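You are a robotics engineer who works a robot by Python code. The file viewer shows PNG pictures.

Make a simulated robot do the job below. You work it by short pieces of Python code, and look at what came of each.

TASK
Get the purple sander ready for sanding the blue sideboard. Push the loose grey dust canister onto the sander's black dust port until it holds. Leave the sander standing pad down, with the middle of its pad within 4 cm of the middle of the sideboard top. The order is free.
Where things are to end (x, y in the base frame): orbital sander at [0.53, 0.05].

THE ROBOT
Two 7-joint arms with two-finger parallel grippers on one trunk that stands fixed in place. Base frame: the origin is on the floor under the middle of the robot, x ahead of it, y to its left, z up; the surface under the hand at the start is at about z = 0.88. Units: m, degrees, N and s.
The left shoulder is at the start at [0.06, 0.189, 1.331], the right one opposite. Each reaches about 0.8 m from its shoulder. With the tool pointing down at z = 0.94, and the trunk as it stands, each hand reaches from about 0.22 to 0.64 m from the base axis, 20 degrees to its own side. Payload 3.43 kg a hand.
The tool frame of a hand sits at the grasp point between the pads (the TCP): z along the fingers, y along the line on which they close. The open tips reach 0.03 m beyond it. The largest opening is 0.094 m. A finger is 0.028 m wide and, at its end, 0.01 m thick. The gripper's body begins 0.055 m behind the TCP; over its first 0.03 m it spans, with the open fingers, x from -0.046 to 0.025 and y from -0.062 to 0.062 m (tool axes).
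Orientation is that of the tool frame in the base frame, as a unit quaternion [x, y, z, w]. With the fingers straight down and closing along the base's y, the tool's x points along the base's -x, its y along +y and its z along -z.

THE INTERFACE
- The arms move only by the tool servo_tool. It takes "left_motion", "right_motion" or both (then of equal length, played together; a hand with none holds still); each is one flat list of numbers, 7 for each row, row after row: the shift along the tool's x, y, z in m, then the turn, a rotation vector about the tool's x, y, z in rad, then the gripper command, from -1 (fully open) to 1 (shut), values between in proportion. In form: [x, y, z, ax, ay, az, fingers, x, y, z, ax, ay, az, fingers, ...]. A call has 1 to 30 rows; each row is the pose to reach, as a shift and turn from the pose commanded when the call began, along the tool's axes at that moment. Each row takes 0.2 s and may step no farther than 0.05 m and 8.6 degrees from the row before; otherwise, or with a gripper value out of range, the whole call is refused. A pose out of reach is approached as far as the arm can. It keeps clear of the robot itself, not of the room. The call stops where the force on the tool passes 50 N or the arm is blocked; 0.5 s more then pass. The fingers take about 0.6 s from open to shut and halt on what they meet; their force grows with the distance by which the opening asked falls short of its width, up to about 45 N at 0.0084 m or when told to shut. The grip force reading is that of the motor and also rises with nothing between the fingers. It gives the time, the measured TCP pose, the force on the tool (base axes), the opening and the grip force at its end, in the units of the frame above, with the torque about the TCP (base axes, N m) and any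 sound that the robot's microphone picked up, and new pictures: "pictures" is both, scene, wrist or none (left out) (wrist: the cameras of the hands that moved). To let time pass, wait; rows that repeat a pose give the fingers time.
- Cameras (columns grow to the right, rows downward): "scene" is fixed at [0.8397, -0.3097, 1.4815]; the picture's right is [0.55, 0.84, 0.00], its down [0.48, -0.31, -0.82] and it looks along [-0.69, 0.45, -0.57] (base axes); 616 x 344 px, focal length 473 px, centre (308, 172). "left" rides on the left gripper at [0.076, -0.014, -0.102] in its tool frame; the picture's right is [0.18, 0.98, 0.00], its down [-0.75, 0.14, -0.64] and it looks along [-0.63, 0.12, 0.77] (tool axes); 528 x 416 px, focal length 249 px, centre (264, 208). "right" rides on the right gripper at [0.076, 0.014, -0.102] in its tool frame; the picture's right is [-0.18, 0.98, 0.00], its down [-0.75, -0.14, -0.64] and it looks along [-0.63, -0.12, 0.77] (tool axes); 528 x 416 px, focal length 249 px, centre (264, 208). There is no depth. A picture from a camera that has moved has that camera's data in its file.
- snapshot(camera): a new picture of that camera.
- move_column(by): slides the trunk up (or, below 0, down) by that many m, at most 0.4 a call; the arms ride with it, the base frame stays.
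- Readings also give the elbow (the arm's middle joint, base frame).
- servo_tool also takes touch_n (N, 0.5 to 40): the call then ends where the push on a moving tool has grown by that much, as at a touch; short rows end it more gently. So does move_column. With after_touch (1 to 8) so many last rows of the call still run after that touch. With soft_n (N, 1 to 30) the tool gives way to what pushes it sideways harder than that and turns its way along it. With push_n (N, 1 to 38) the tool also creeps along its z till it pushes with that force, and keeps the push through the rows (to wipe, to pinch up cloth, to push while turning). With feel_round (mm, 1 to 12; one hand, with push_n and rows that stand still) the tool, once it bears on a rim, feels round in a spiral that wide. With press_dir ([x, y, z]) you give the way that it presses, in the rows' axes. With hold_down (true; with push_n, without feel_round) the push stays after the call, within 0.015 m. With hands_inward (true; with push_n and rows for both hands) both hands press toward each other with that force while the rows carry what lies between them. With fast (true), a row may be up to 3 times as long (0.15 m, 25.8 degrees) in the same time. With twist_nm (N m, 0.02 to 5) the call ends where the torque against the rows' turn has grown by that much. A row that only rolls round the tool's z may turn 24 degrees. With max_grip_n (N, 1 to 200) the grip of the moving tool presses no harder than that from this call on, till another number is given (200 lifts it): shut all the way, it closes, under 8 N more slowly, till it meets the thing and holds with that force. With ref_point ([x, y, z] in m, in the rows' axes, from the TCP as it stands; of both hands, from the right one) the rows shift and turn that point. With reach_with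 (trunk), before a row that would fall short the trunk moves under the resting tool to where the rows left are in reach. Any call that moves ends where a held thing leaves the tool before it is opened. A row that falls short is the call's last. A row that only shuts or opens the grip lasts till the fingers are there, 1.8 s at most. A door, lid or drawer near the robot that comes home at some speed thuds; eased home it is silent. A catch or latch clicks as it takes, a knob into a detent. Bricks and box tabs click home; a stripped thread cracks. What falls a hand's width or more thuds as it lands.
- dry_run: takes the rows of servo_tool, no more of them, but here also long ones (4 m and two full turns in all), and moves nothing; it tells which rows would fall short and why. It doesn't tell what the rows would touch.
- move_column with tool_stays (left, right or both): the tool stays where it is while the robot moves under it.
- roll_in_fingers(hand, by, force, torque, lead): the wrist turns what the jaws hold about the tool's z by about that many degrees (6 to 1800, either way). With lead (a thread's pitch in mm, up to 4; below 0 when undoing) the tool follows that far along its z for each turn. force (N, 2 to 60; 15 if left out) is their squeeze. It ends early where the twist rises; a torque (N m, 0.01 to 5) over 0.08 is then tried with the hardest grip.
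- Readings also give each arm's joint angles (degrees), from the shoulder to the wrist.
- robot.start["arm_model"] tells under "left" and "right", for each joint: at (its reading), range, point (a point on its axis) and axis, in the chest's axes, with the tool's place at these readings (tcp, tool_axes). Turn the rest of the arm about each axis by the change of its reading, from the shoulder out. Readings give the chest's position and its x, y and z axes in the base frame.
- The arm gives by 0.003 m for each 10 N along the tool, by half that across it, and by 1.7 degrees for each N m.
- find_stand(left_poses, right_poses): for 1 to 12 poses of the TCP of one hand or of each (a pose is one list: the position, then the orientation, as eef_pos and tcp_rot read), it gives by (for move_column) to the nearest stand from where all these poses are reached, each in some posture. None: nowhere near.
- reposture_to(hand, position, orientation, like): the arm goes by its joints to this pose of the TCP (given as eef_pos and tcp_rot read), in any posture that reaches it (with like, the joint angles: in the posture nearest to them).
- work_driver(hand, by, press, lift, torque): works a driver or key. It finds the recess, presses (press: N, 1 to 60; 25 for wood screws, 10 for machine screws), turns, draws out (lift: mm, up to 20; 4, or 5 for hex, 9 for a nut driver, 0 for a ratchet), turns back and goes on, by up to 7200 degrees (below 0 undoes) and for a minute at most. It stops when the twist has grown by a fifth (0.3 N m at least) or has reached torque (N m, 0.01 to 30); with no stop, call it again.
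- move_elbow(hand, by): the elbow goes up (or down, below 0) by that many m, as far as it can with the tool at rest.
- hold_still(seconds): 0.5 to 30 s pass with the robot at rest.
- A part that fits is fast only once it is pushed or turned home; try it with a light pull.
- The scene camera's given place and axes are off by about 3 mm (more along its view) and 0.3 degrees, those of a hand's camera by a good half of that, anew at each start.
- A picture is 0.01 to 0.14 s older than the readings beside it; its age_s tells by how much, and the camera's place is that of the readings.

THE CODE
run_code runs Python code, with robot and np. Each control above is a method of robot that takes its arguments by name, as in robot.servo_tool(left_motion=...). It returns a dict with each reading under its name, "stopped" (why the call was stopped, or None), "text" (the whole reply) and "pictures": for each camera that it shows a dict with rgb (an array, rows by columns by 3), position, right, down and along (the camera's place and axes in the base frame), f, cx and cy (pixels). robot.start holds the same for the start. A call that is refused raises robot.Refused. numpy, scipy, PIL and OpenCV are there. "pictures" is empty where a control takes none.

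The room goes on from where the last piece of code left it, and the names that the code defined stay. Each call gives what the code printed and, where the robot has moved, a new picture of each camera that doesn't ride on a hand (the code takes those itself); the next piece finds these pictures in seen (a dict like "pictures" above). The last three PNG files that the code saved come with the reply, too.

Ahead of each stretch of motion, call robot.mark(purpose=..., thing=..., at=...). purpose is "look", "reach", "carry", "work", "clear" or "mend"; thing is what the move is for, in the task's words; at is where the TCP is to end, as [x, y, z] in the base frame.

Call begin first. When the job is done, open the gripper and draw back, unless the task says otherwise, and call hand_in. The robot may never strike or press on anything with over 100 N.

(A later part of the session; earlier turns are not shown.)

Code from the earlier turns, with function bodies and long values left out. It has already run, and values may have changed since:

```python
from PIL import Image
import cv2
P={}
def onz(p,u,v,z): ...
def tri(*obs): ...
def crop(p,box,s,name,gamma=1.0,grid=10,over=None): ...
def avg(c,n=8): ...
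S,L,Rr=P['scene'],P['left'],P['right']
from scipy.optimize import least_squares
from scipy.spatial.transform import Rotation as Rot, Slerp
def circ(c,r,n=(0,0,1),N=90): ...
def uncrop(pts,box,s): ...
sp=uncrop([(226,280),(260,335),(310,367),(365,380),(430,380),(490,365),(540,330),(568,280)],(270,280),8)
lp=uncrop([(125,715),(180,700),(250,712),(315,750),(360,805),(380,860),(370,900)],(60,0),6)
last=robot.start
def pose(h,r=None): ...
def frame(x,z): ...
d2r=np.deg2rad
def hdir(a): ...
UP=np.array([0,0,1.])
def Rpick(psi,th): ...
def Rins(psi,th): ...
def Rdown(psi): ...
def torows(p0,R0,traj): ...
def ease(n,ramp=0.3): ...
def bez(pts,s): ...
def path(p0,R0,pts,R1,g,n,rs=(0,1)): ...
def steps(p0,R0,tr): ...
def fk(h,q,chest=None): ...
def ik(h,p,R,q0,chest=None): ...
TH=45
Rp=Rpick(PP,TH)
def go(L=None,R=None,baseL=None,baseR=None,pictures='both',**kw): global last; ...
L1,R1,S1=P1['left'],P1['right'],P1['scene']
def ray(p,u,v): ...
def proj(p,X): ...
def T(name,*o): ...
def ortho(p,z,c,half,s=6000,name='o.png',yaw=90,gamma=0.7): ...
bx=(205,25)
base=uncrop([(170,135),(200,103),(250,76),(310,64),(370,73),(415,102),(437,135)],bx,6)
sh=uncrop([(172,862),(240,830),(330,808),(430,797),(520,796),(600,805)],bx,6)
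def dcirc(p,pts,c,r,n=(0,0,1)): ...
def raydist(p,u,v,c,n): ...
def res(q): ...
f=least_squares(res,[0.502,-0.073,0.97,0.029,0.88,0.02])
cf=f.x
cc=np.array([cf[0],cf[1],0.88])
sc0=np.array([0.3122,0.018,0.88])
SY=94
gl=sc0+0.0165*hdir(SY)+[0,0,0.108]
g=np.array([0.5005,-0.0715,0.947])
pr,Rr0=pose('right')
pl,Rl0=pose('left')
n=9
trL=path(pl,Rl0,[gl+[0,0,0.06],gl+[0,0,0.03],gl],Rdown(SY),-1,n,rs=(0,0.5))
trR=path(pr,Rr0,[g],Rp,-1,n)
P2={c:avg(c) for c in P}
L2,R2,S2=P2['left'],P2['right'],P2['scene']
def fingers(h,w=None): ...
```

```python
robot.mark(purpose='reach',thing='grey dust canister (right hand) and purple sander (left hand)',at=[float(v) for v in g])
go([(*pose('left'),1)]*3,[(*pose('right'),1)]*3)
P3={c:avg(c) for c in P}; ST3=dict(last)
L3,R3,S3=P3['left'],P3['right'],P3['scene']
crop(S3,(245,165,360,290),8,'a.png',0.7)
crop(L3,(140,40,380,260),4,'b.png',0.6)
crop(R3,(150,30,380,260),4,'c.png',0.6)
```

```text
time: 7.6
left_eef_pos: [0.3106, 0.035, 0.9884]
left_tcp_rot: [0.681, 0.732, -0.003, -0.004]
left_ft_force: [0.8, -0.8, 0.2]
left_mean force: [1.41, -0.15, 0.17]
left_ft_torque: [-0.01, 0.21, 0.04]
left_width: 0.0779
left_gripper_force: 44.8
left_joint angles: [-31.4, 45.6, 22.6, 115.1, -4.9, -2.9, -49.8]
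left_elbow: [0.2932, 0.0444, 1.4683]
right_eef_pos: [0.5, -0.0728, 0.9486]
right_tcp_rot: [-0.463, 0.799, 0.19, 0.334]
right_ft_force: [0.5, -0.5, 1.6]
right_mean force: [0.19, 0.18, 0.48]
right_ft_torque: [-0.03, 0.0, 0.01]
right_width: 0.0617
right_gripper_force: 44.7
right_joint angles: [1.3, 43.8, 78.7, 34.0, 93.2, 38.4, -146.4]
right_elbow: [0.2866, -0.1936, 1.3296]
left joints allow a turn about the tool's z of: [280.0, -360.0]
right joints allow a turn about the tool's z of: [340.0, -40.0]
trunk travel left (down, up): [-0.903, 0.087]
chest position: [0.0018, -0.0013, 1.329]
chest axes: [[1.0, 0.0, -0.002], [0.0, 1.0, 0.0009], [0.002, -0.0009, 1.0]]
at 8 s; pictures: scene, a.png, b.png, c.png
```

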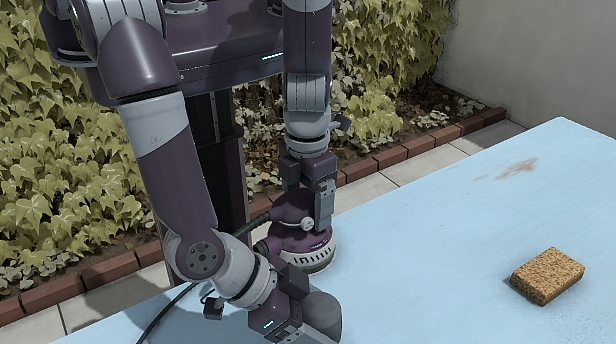

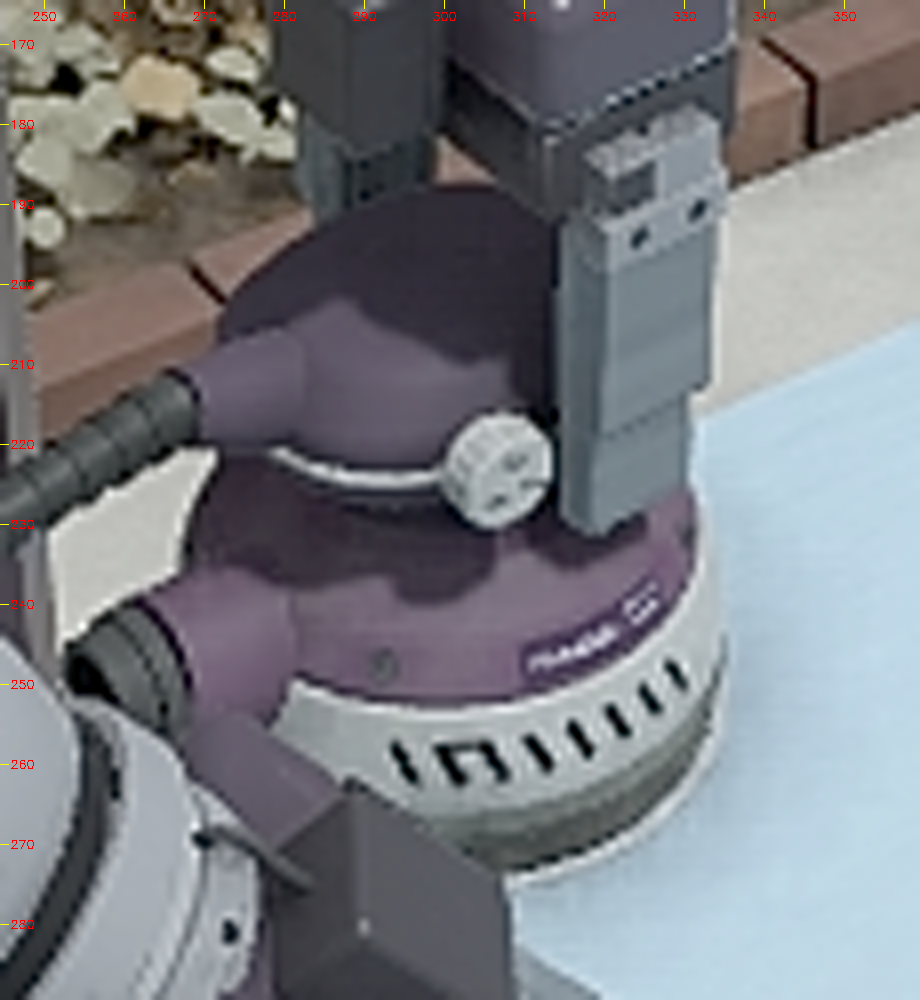

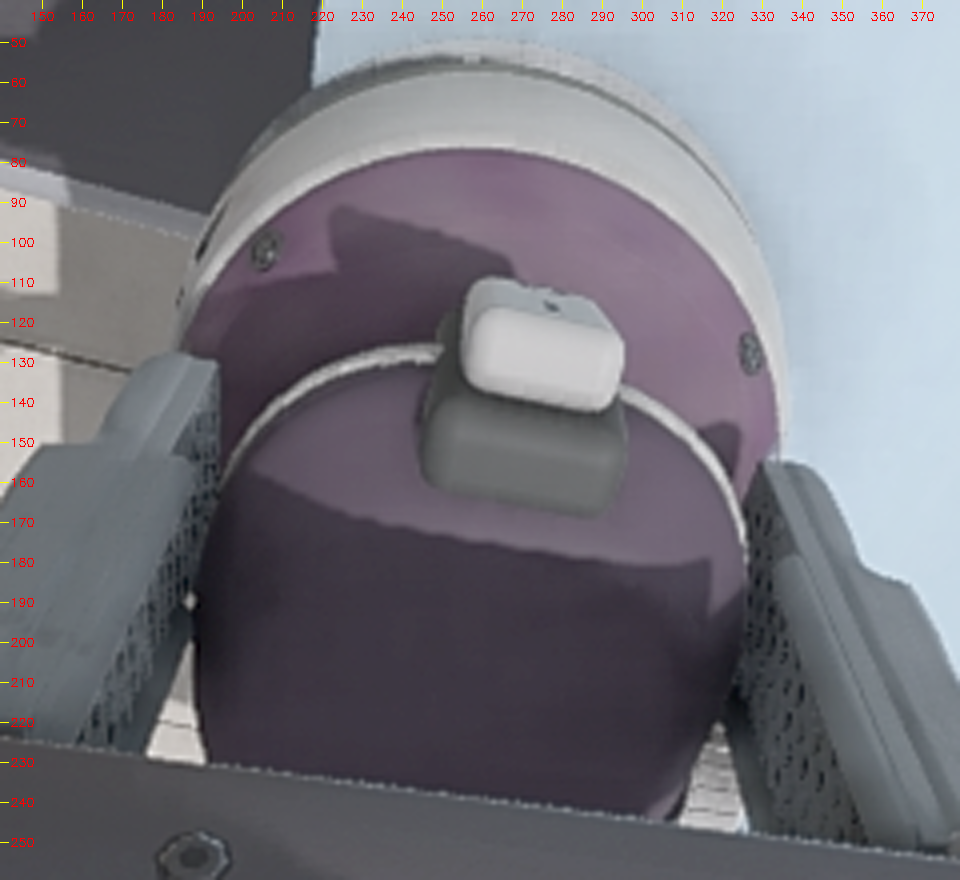

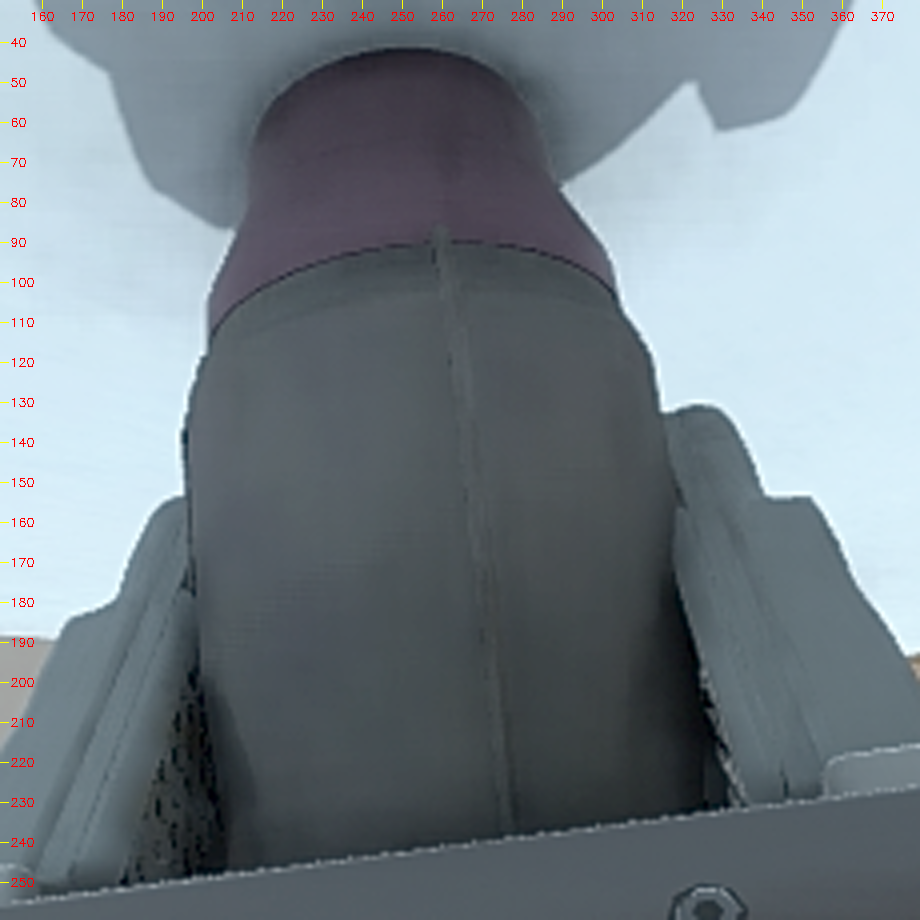

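```python
pr,Rr0=pose('right');pl,Rl0=pose('left')
# canister in the right tool frame (first estimate)
mouth_t=Rr0.inv().apply(np.array([0.5005,-0.0715,0.879])-pr); ax_t=Rr0.inv().apply([0,0,-1.])
print(mouth_t,ax_t)
C=np.array([0.53,0.05,0.88])
def carry(PSI,n=27,k=8):
    a=hdir(PSI);side=hdir(PSI-90)
    w=C-0.23*a+0.085*side+[0,0,0.10]
    tR=path(pr,Rr0,[pr+[0,0,0.09],w+[0.0,-0.04,0.07],w],Rins(PSI-3,TH),1,n,rs=(0.03,1))
    e=C+0.0165*a+[0,0,0.108+0.008]
    tL=[(pl,Rl0,1)]*k+path(pl,Rl0,[pl+[0,0,0.05],e+[0,0,0.04],e],Rdown(PSI),1,n-k,rs=(0.1,0.9))
    return tR,tL
def ease(n,ramp=0.25):
    t=(np.arange(n)+0.5)/n; v=np.minimum(1,np.minimum(t,1-t)/ramp); v=np.sin(v*np.pi/2); s=np.cumsum(v); return s/s[-1]
for PSI in (75,80,84):
    tR,tL=carry(PSI);a=hdir(PSI)
    ex=[(C-d*a+[0,0,0.042],Rins(PSI,TH),1) for d in(0.18,0.135)]
    print(PSI,steps(pr,Rr0,tR),steps(pl,Rl0,tL),robot.dry_run(right_motion=torows(pr,Rr0,tR+ex),left_motion=torows(pl,Rl0,tL+[tL[-1]]*2))['text'])
tR,tL=carry(80)
for (p,R,_),(q,Q,_) in list(zip(tR,tL))[::2]:
    print(p.round(3),'mouth',(p+R.apply(mouth_t)).round(3),'cam',(p+R.apply([0.085,0.014,-0.11])).round(3),'| L',q.round(3),'bend',(q+Q.apply([-0.19,0.015,0.04])).round(3))
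```

```text
[0.0484 0.0006 0.05  ] [0.7094 0.0057 0.7048]
75 (np.float64(0.010895846018437393), np.float64(8.008815351870528)) (np.float64(0.02171483760195317), np.float64(1.5361111228105724)) every row is in reach
80 (np.float64(0.01121991441906836), np.float64(7.844900259941724)) (np.float64(0.021585141157484902), np.float64(1.1351299719032049)) right hand would fall short: row 25, 26, 27 (row 25: joint 6 at its end (1 is at the shoulder); short by 0.005 m and 4.0 degrees; another posture of the arm reaches the last pose; with reach_with the robot looks for a place from which the rows are in reach)
84 (np.float64(0.011513000750157808), np.float64(7.714141413374808)) (np.float64(0.021478713733695316), np.float64(0.8145176536798276)) right hand would fall short: row 21, 22, 23, 24, 25, 26, 27, 28 (row 21: joint 6 at its end (1 is at the shoulder); short by 0.006 m and 6.0 degrees; another posture of the arm reaches the last pose; with reach_with the robot looks for a place from which the rows are in reach)
[ 0.5   -0.073  0.95 ] mouth [ 0.501 -0.072  0.88 ] cam [ 0.419 -0.185  0.967] | L [0.311 0.035 0.988] bend [ 0.339 -0.153  0.948]
[ 0.5   -0.074  0.96 ] mouth [ 0.499 -0.072  0.891] cam [ 0.416 -0.184  0.979] | L [0.311 0.035 0.988] bend [ 0.339 -0.153  0.948]
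[ 0.503 -0.079  0.977] mouth [ 0.492 -0.072  0.909] cam [ 0.406 -0.176  1.003] | L [0.311 0.035 0.988] bend [ 0.339 -0.153  0.948]
[ 0.508 -0.09   0.994] mouth [ 0.487 -0.075  0.929] cam [ 0.4   -0.17   1.032] | L [0.311 0.035 0.988] bend [ 0.339 -0.153  0.948]
[ 0.516 -0.105  1.008] mouth [ 0.487 -0.081  0.949] cam [ 0.402 -0.167  1.06 ] | L [0.311 0.035 0.99 ] bend [ 0.339 -0.153  0.949]
[ 0.525 -0.123  1.018] mouth [ 0.492 -0.089  0.966] cam [ 0.412 -0.168  1.087] | L [0.315 0.036 1.   ] bend [ 0.344 -0.153  0.96 ]
[ 0.534 -0.142  1.023] mouth [ 0.501 -0.099  0.981] cam [ 0.429 -0.171  1.11 ] | L [0.336 0.039 1.013] bend [ 0.358 -0.151  0.973]
[ 0.544 -0.161  1.025] mouth [ 0.513 -0.108  0.992] cam [ 0.452 -0.177  1.129] | L [0.37  0.043 1.022] bend [ 0.384 -0.147  0.981]
[ 0.554 -0.177  1.023] mouth [ 0.528 -0.117  1.   ] cam [ 0.479 -0.185  1.141] | L [0.411 0.049 1.026] bend [ 0.418 -0.141  0.985]
[ 0.562 -0.189  1.017] mouth [ 0.545 -0.124  1.002] cam [ 0.508 -0.194  1.146] | L [0.453 0.055 1.025] bend [ 0.453 -0.135  0.985]
[ 0.569 -0.197  1.007] mouth [ 0.563 -0.128  0.999] cam [ 0.538 -0.203  1.144] | L [0.492 0.06  1.02 ] bend [ 0.484 -0.13   0.98 ]
[ 0.572 -0.197  0.995] mouth [ 0.578 -0.128  0.991] cam [ 0.563 -0.209  1.134] | L [0.52  0.064 1.011] bend [ 0.504 -0.126  0.971]
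[ 0.574 -0.193  0.984] mouth [ 0.587 -0.125  0.983] cam [ 0.578 -0.211  1.123] | L [0.532 0.066 1.001] bend [ 0.514 -0.124  0.961]
[ 0.574 -0.191  0.98 ] mouth [ 0.59  -0.124  0.979] cam [ 0.583 -0.212  1.118] | L [0.533 0.066 0.996] bend [ 0.515 -0.123  0.956]
at 8 s; pictures: scene
```

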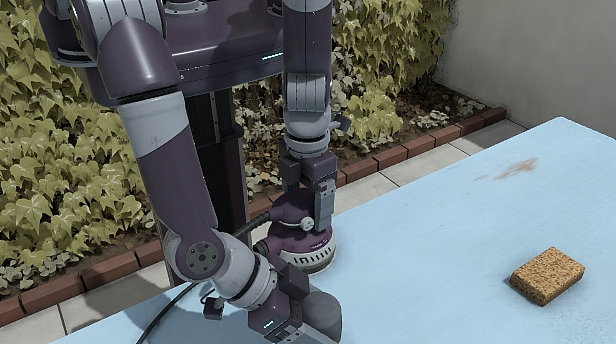

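```python
PSI=78;a=hdir(PSI);side=hdir(PSI-90)
w=C-0.215*a+0.085*side+[0,0,0.09]
tR=path(pr,Rr0,[pr+[0,0,0.09],w+[0.0,-0.04,0.07],w],Rins(71,TH),1,27,rs=(0.03,1));tR+=[tR[-1]]*3
e=C+0.0165*a+[0,0,0.108+0.009]
tL=[(pl,Rl0,1)]*10+path(pl,Rl0,[pl+[0,0,0.05],e+[0,0,0.04],e],Rdown(PSI),1,20,rs=(0.1,0.9))
t=robot.dry_run(right_motion=torows(pr,Rr0,tR),left_motion=torows(pl,Rl0,tL))['text'];print(t,steps(pr,Rr0,tR))
def shots():
    Q={c:avg(c) for c in P}
    for c in Q: crop(Q[c],(0,0,Q[c]['rgb'].shape[1],Q[c]['rgb'].shape[0]),2,c+'1.png',0.8,grid=50)
    return Q
if t.startswith('every'):
    robot.mark(purpose='carry',thing='purple sander (left hand) and grey dust canister (right hand)',at=[float(v) for v in e-[0,0,0.009]])
    go(tL,tR)
    P4=shots();ST4=dict(last)
```

```text
every row is in reach (np.float64(0.01015255642656755), np.float64(8.041647626419707))
time: 14.7
left_eef_pos: [0.5343, 0.0678, 0.9986]
left_tcp_rot: [0.778, 0.628, 0.003, 0.002]
left_ft_force: [0.1, -0.6, -11.5]
left_ft_torque: [0.2, 0.0, -0.02]
left_width: 0.0779
left_gripper_force: 45.0
left_joint angles: [-14.5, 65.7, 5.5, 75.5, -0.5, 32.7, -87.4]
left_elbow: [0.3534, 0.1102, 1.4137]
right_eef_pos: [0.57, -0.1771, 0.9706]
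right_tcp_rot: [0.752, 0.537, 0.309, -0.224]
right_ft_force: [-1.1, -0.1, -0.5]
right_ft_torque: [-0.01, -0.03, 0.02]
right_width: 0.0617
right_gripper_force: 45.1
right_joint angles: [15.2, 73.7, 19.1, 56.7, 65.4, 50.9, 41.0]
right_elbow: [0.3613, -0.2717, 1.3338]
left joints allow a turn about the tool's z of: [80.0, -260.0]
right joints allow a turn about the tool's z of: [130.0, -220.0]
trunk travel left (down, up): [-0.903, 0.087]
chest position: [0.0046, -0.0012, 1.331]
chest axes: [[1.0, 0.0, -0.0038], [0.0, 1.0, 0.0006], [0.0038, -0.0006, 1.0]]
at 15 s; pictures: scene, scene1.png, left1.png, right1.png
```

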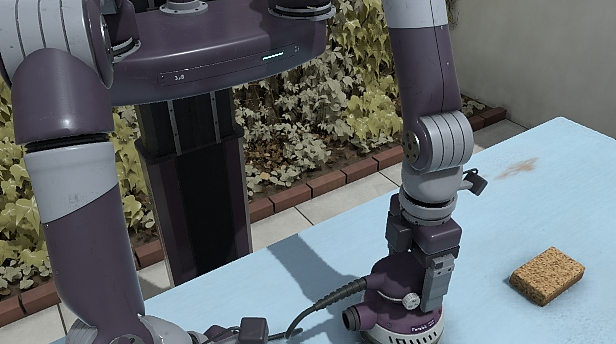

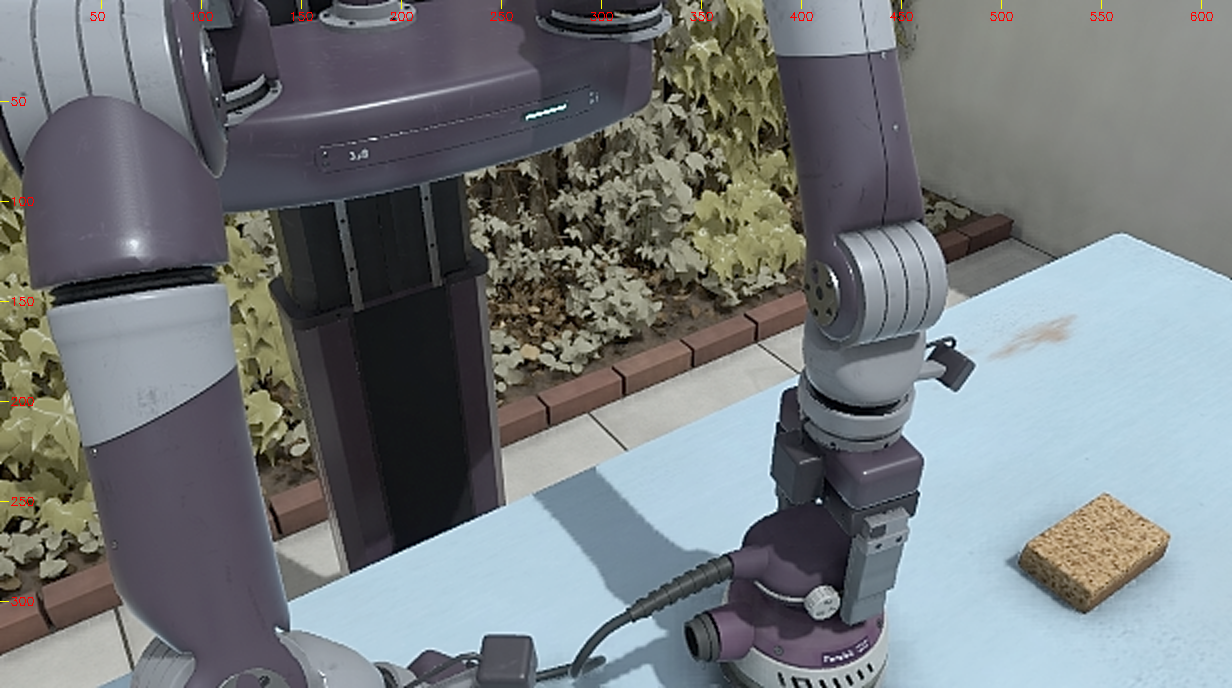

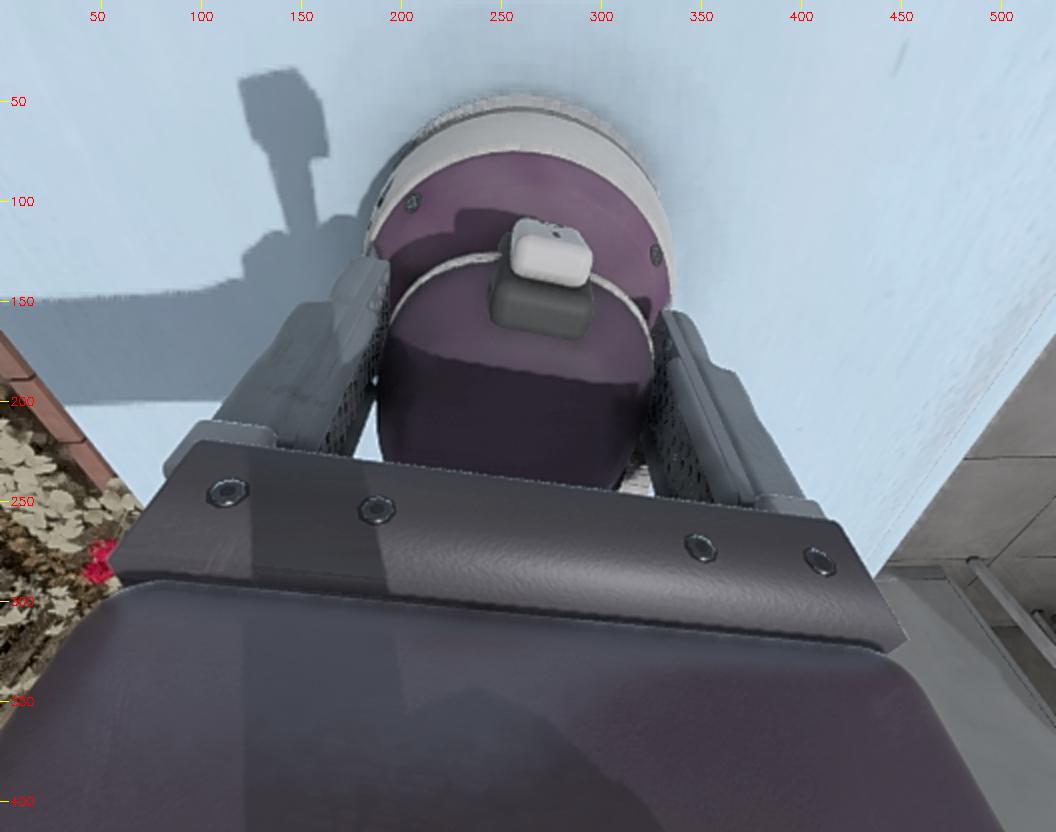

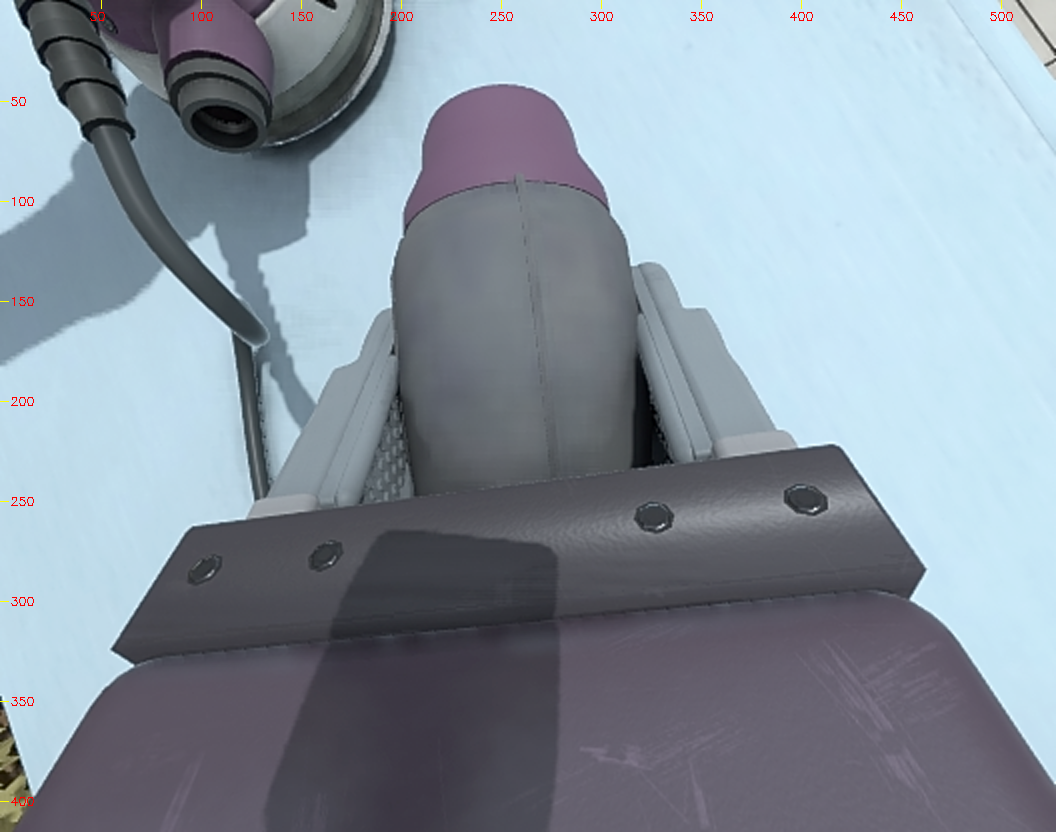

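```python
pl,Rl0=pose('left')
e=C+0.0155*a+[0,0,0.100]
Rset=Rot.from_rotvec([0,0,d2r(PSI-SY)])*pose('left',ST3)[1]
robot.mark(purpose='carry',thing='purple sander',at=[float(v) for v in e+[0,0,0.008]])
tL=[(np.r_[pl[:2]+(e[:2]-pl[:2])*min(1,s*3),pl[2]+(e[2]-pl[2])*s],Rdown(PSI),1) for s in np.linspace(0,1,7)[1:]]
go(tL,touch_n=12,pictures='none')
r=robot.servo_tool(left_motion=[0,0,0,0,0,0,1]*4,push_n=12,hold_down=True);last={**last,**r};print(r['text'])
P5=shots();ST5=dict(last)
```

```text
time: 16.6
left_eef_pos: [0.5331, 0.0636, 0.9899]
left_tcp_rot: [0.776, 0.631, -0.004, 0.0]
left_ft_force: [0.2, 0.1, -8.5]
left_ft_torque: [0.11, 0.1, -0.01]
left_width: 0.0779
left_gripper_force: 44.8
left_joint angles: [-14.7, 67.5, 5.5, 73.8, 0.5, 33.3, -87.4]
left_elbow: [0.3593, 0.1105, 1.403]
right_eef_pos: [0.5694, -0.1774, 0.97]
right_tcp_rot: [0.752, 0.537, 0.309, -0.224]
right_ft_force: [-0.6, 0.6, -0.5]
right_ft_torque: [0.0, 0.0, 0.01]
right_width: 0.0617
right_gripper_force: 44.9
right_joint angles: [15.2, 73.5, 19.2, 56.8, 65.4, 50.9, 40.9]
right_elbow: [0.359, -0.2674, 1.3319]
left joints allow a turn about the tool's z of: [80.0, -260.0]
trunk travel left (down, up): [-0.902, 0.088]
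chest position: [0.0045, -0.0015, 1.3309]
chest axes: [[1.0, -0.0001, -0.0038], [0.0001, 1.0, 0.0007], [0.0038, -0.0007, 1.0]]
stopped in row 6 (left hand): the force on the tool changed by as much as was asked; the commanded pose now lies on the row's line, as far along as the tool got
time: 17.6
left_eef_pos: [0.5327, 0.0636, 0.9895]
left_tcp_rot: [0.778, 0.628, -0.004, 0.0]
left_ft_force: [2.2, 1.0, 8.4]
left_mean force: [1.7, 0.64, -1.71]
left_still pressing with: 12
left_ft_torque: [0.04, 0.84, -0.01]
left_width: 0.0779
left_gripper_force: 44.8
left_joint angles: [-14.7, 67.7, 5.5, 73.5, 0.7, 33.3, -88.0]
left_elbow: [0.3581, 0.1101, 1.4014]
right_eef_pos: [0.5692, -0.1771, 0.9702]
right_tcp_rot: [0.752, 0.537, 0.309, -0.224]
right_ft_force: [0.2, -0.5, -0.6]
right_mean force: [-0.23, -0.1, -0.54]
right_ft_torque: [-0.03, -0.01, -0.02]
right_width: 0.0617
right_gripper_force: 44.3
right_joint angles: [15.2, 73.7, 19.1, 56.6, 65.3, 50.9, 41.0]
right_elbow: [0.3585, -0.2709, 1.3328]
left joints allow a turn about the tool's z of: [80.0, -260.0]
trunk travel left (down, up): [-0.902, 0.088]
chest position: [0.0038, -0.0001, 1.3297]
chest axes: [[1.0, 0.0001, -0.0031], [-0.0001, 1.0, 0.0007], [0.0031, -0.0007, 1.0]]
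at 18 s; pictures: scene, scene1.png, left1.png, right1.png
```

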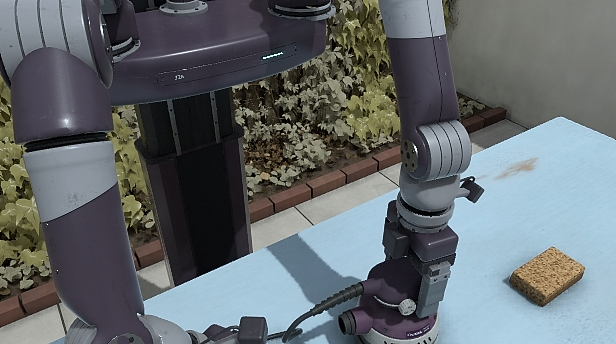

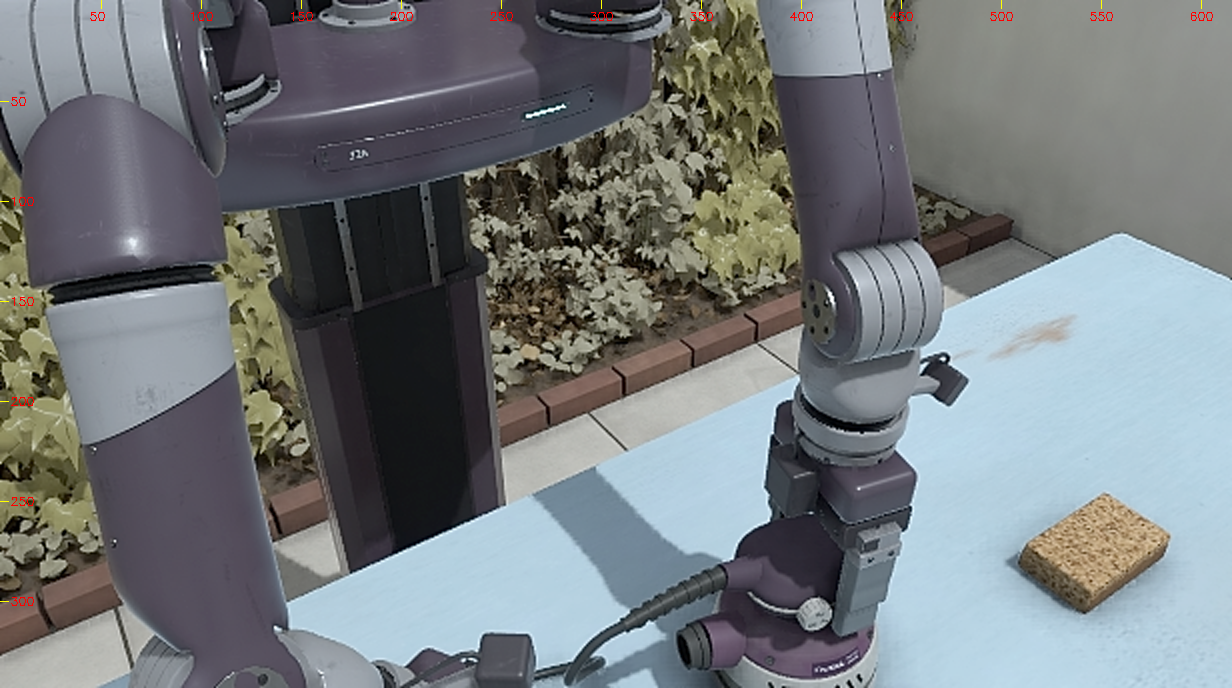

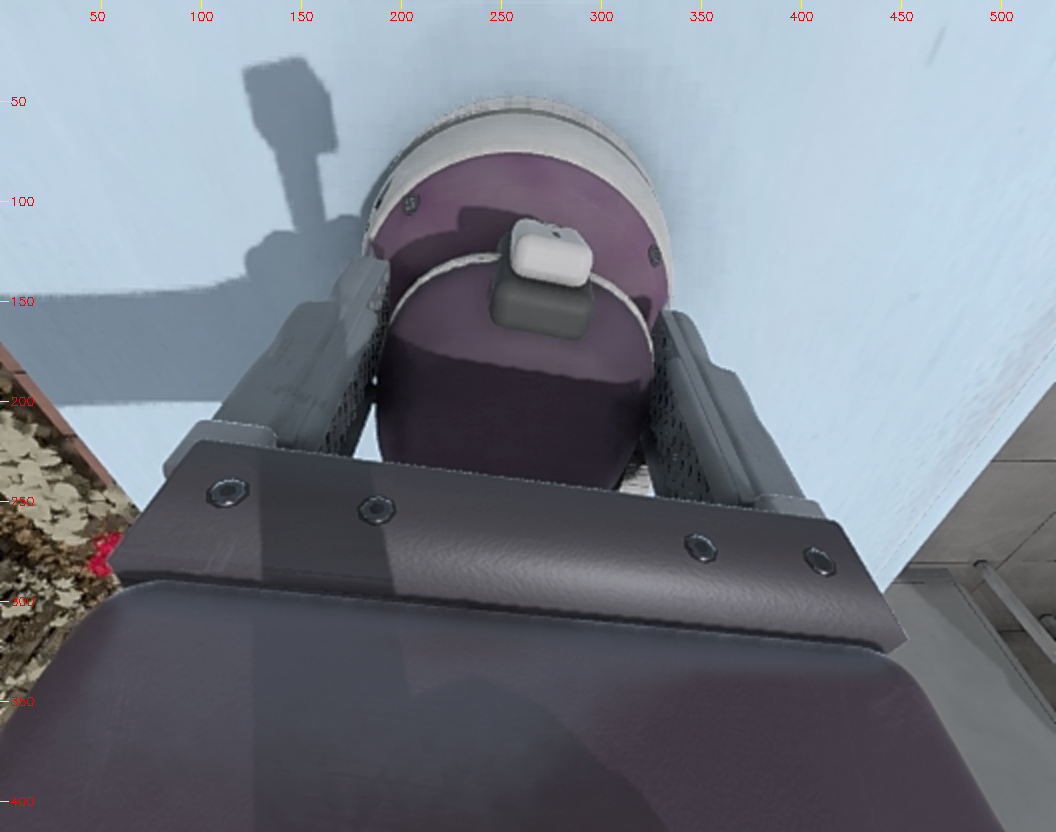

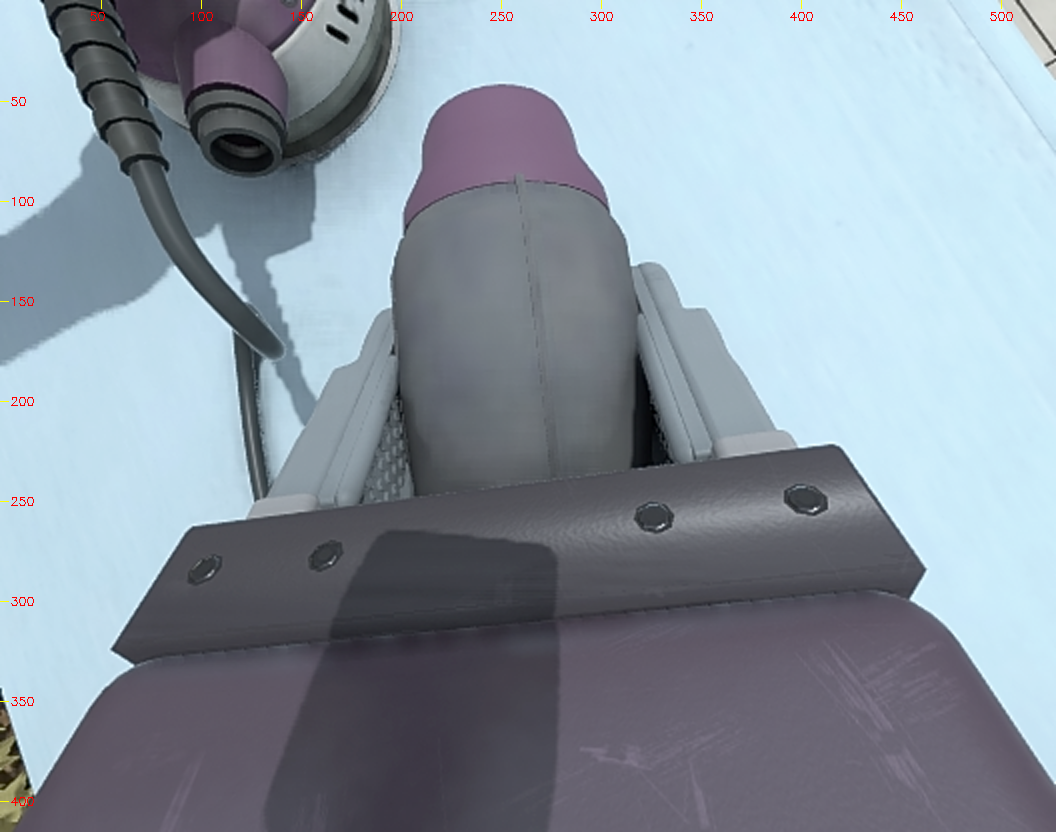

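```python
L5,R5,S5=P5['left'],P5['right'],P5['scene']
crop(S5,(270,270,400,344),10,'a.png',0.6)
crop(R5,(80,0,210,100),9,'b.png',0.6)
im=np.concatenate([((R3['rgb'][30:260,170:360]/255.)**0.5*255).astype(np.uint8),((R5['rgb'][30:260,170:360]/255.)**0.7*255).astype(np.uint8)],1)
Image.fromarray(cv2.resize(im,None,fx=4,fy=4,interpolation=cv2.INTER_CUBIC)).save('c.png')
```

```text
at 18 s; pictures: a.png, b.png, c.png
```

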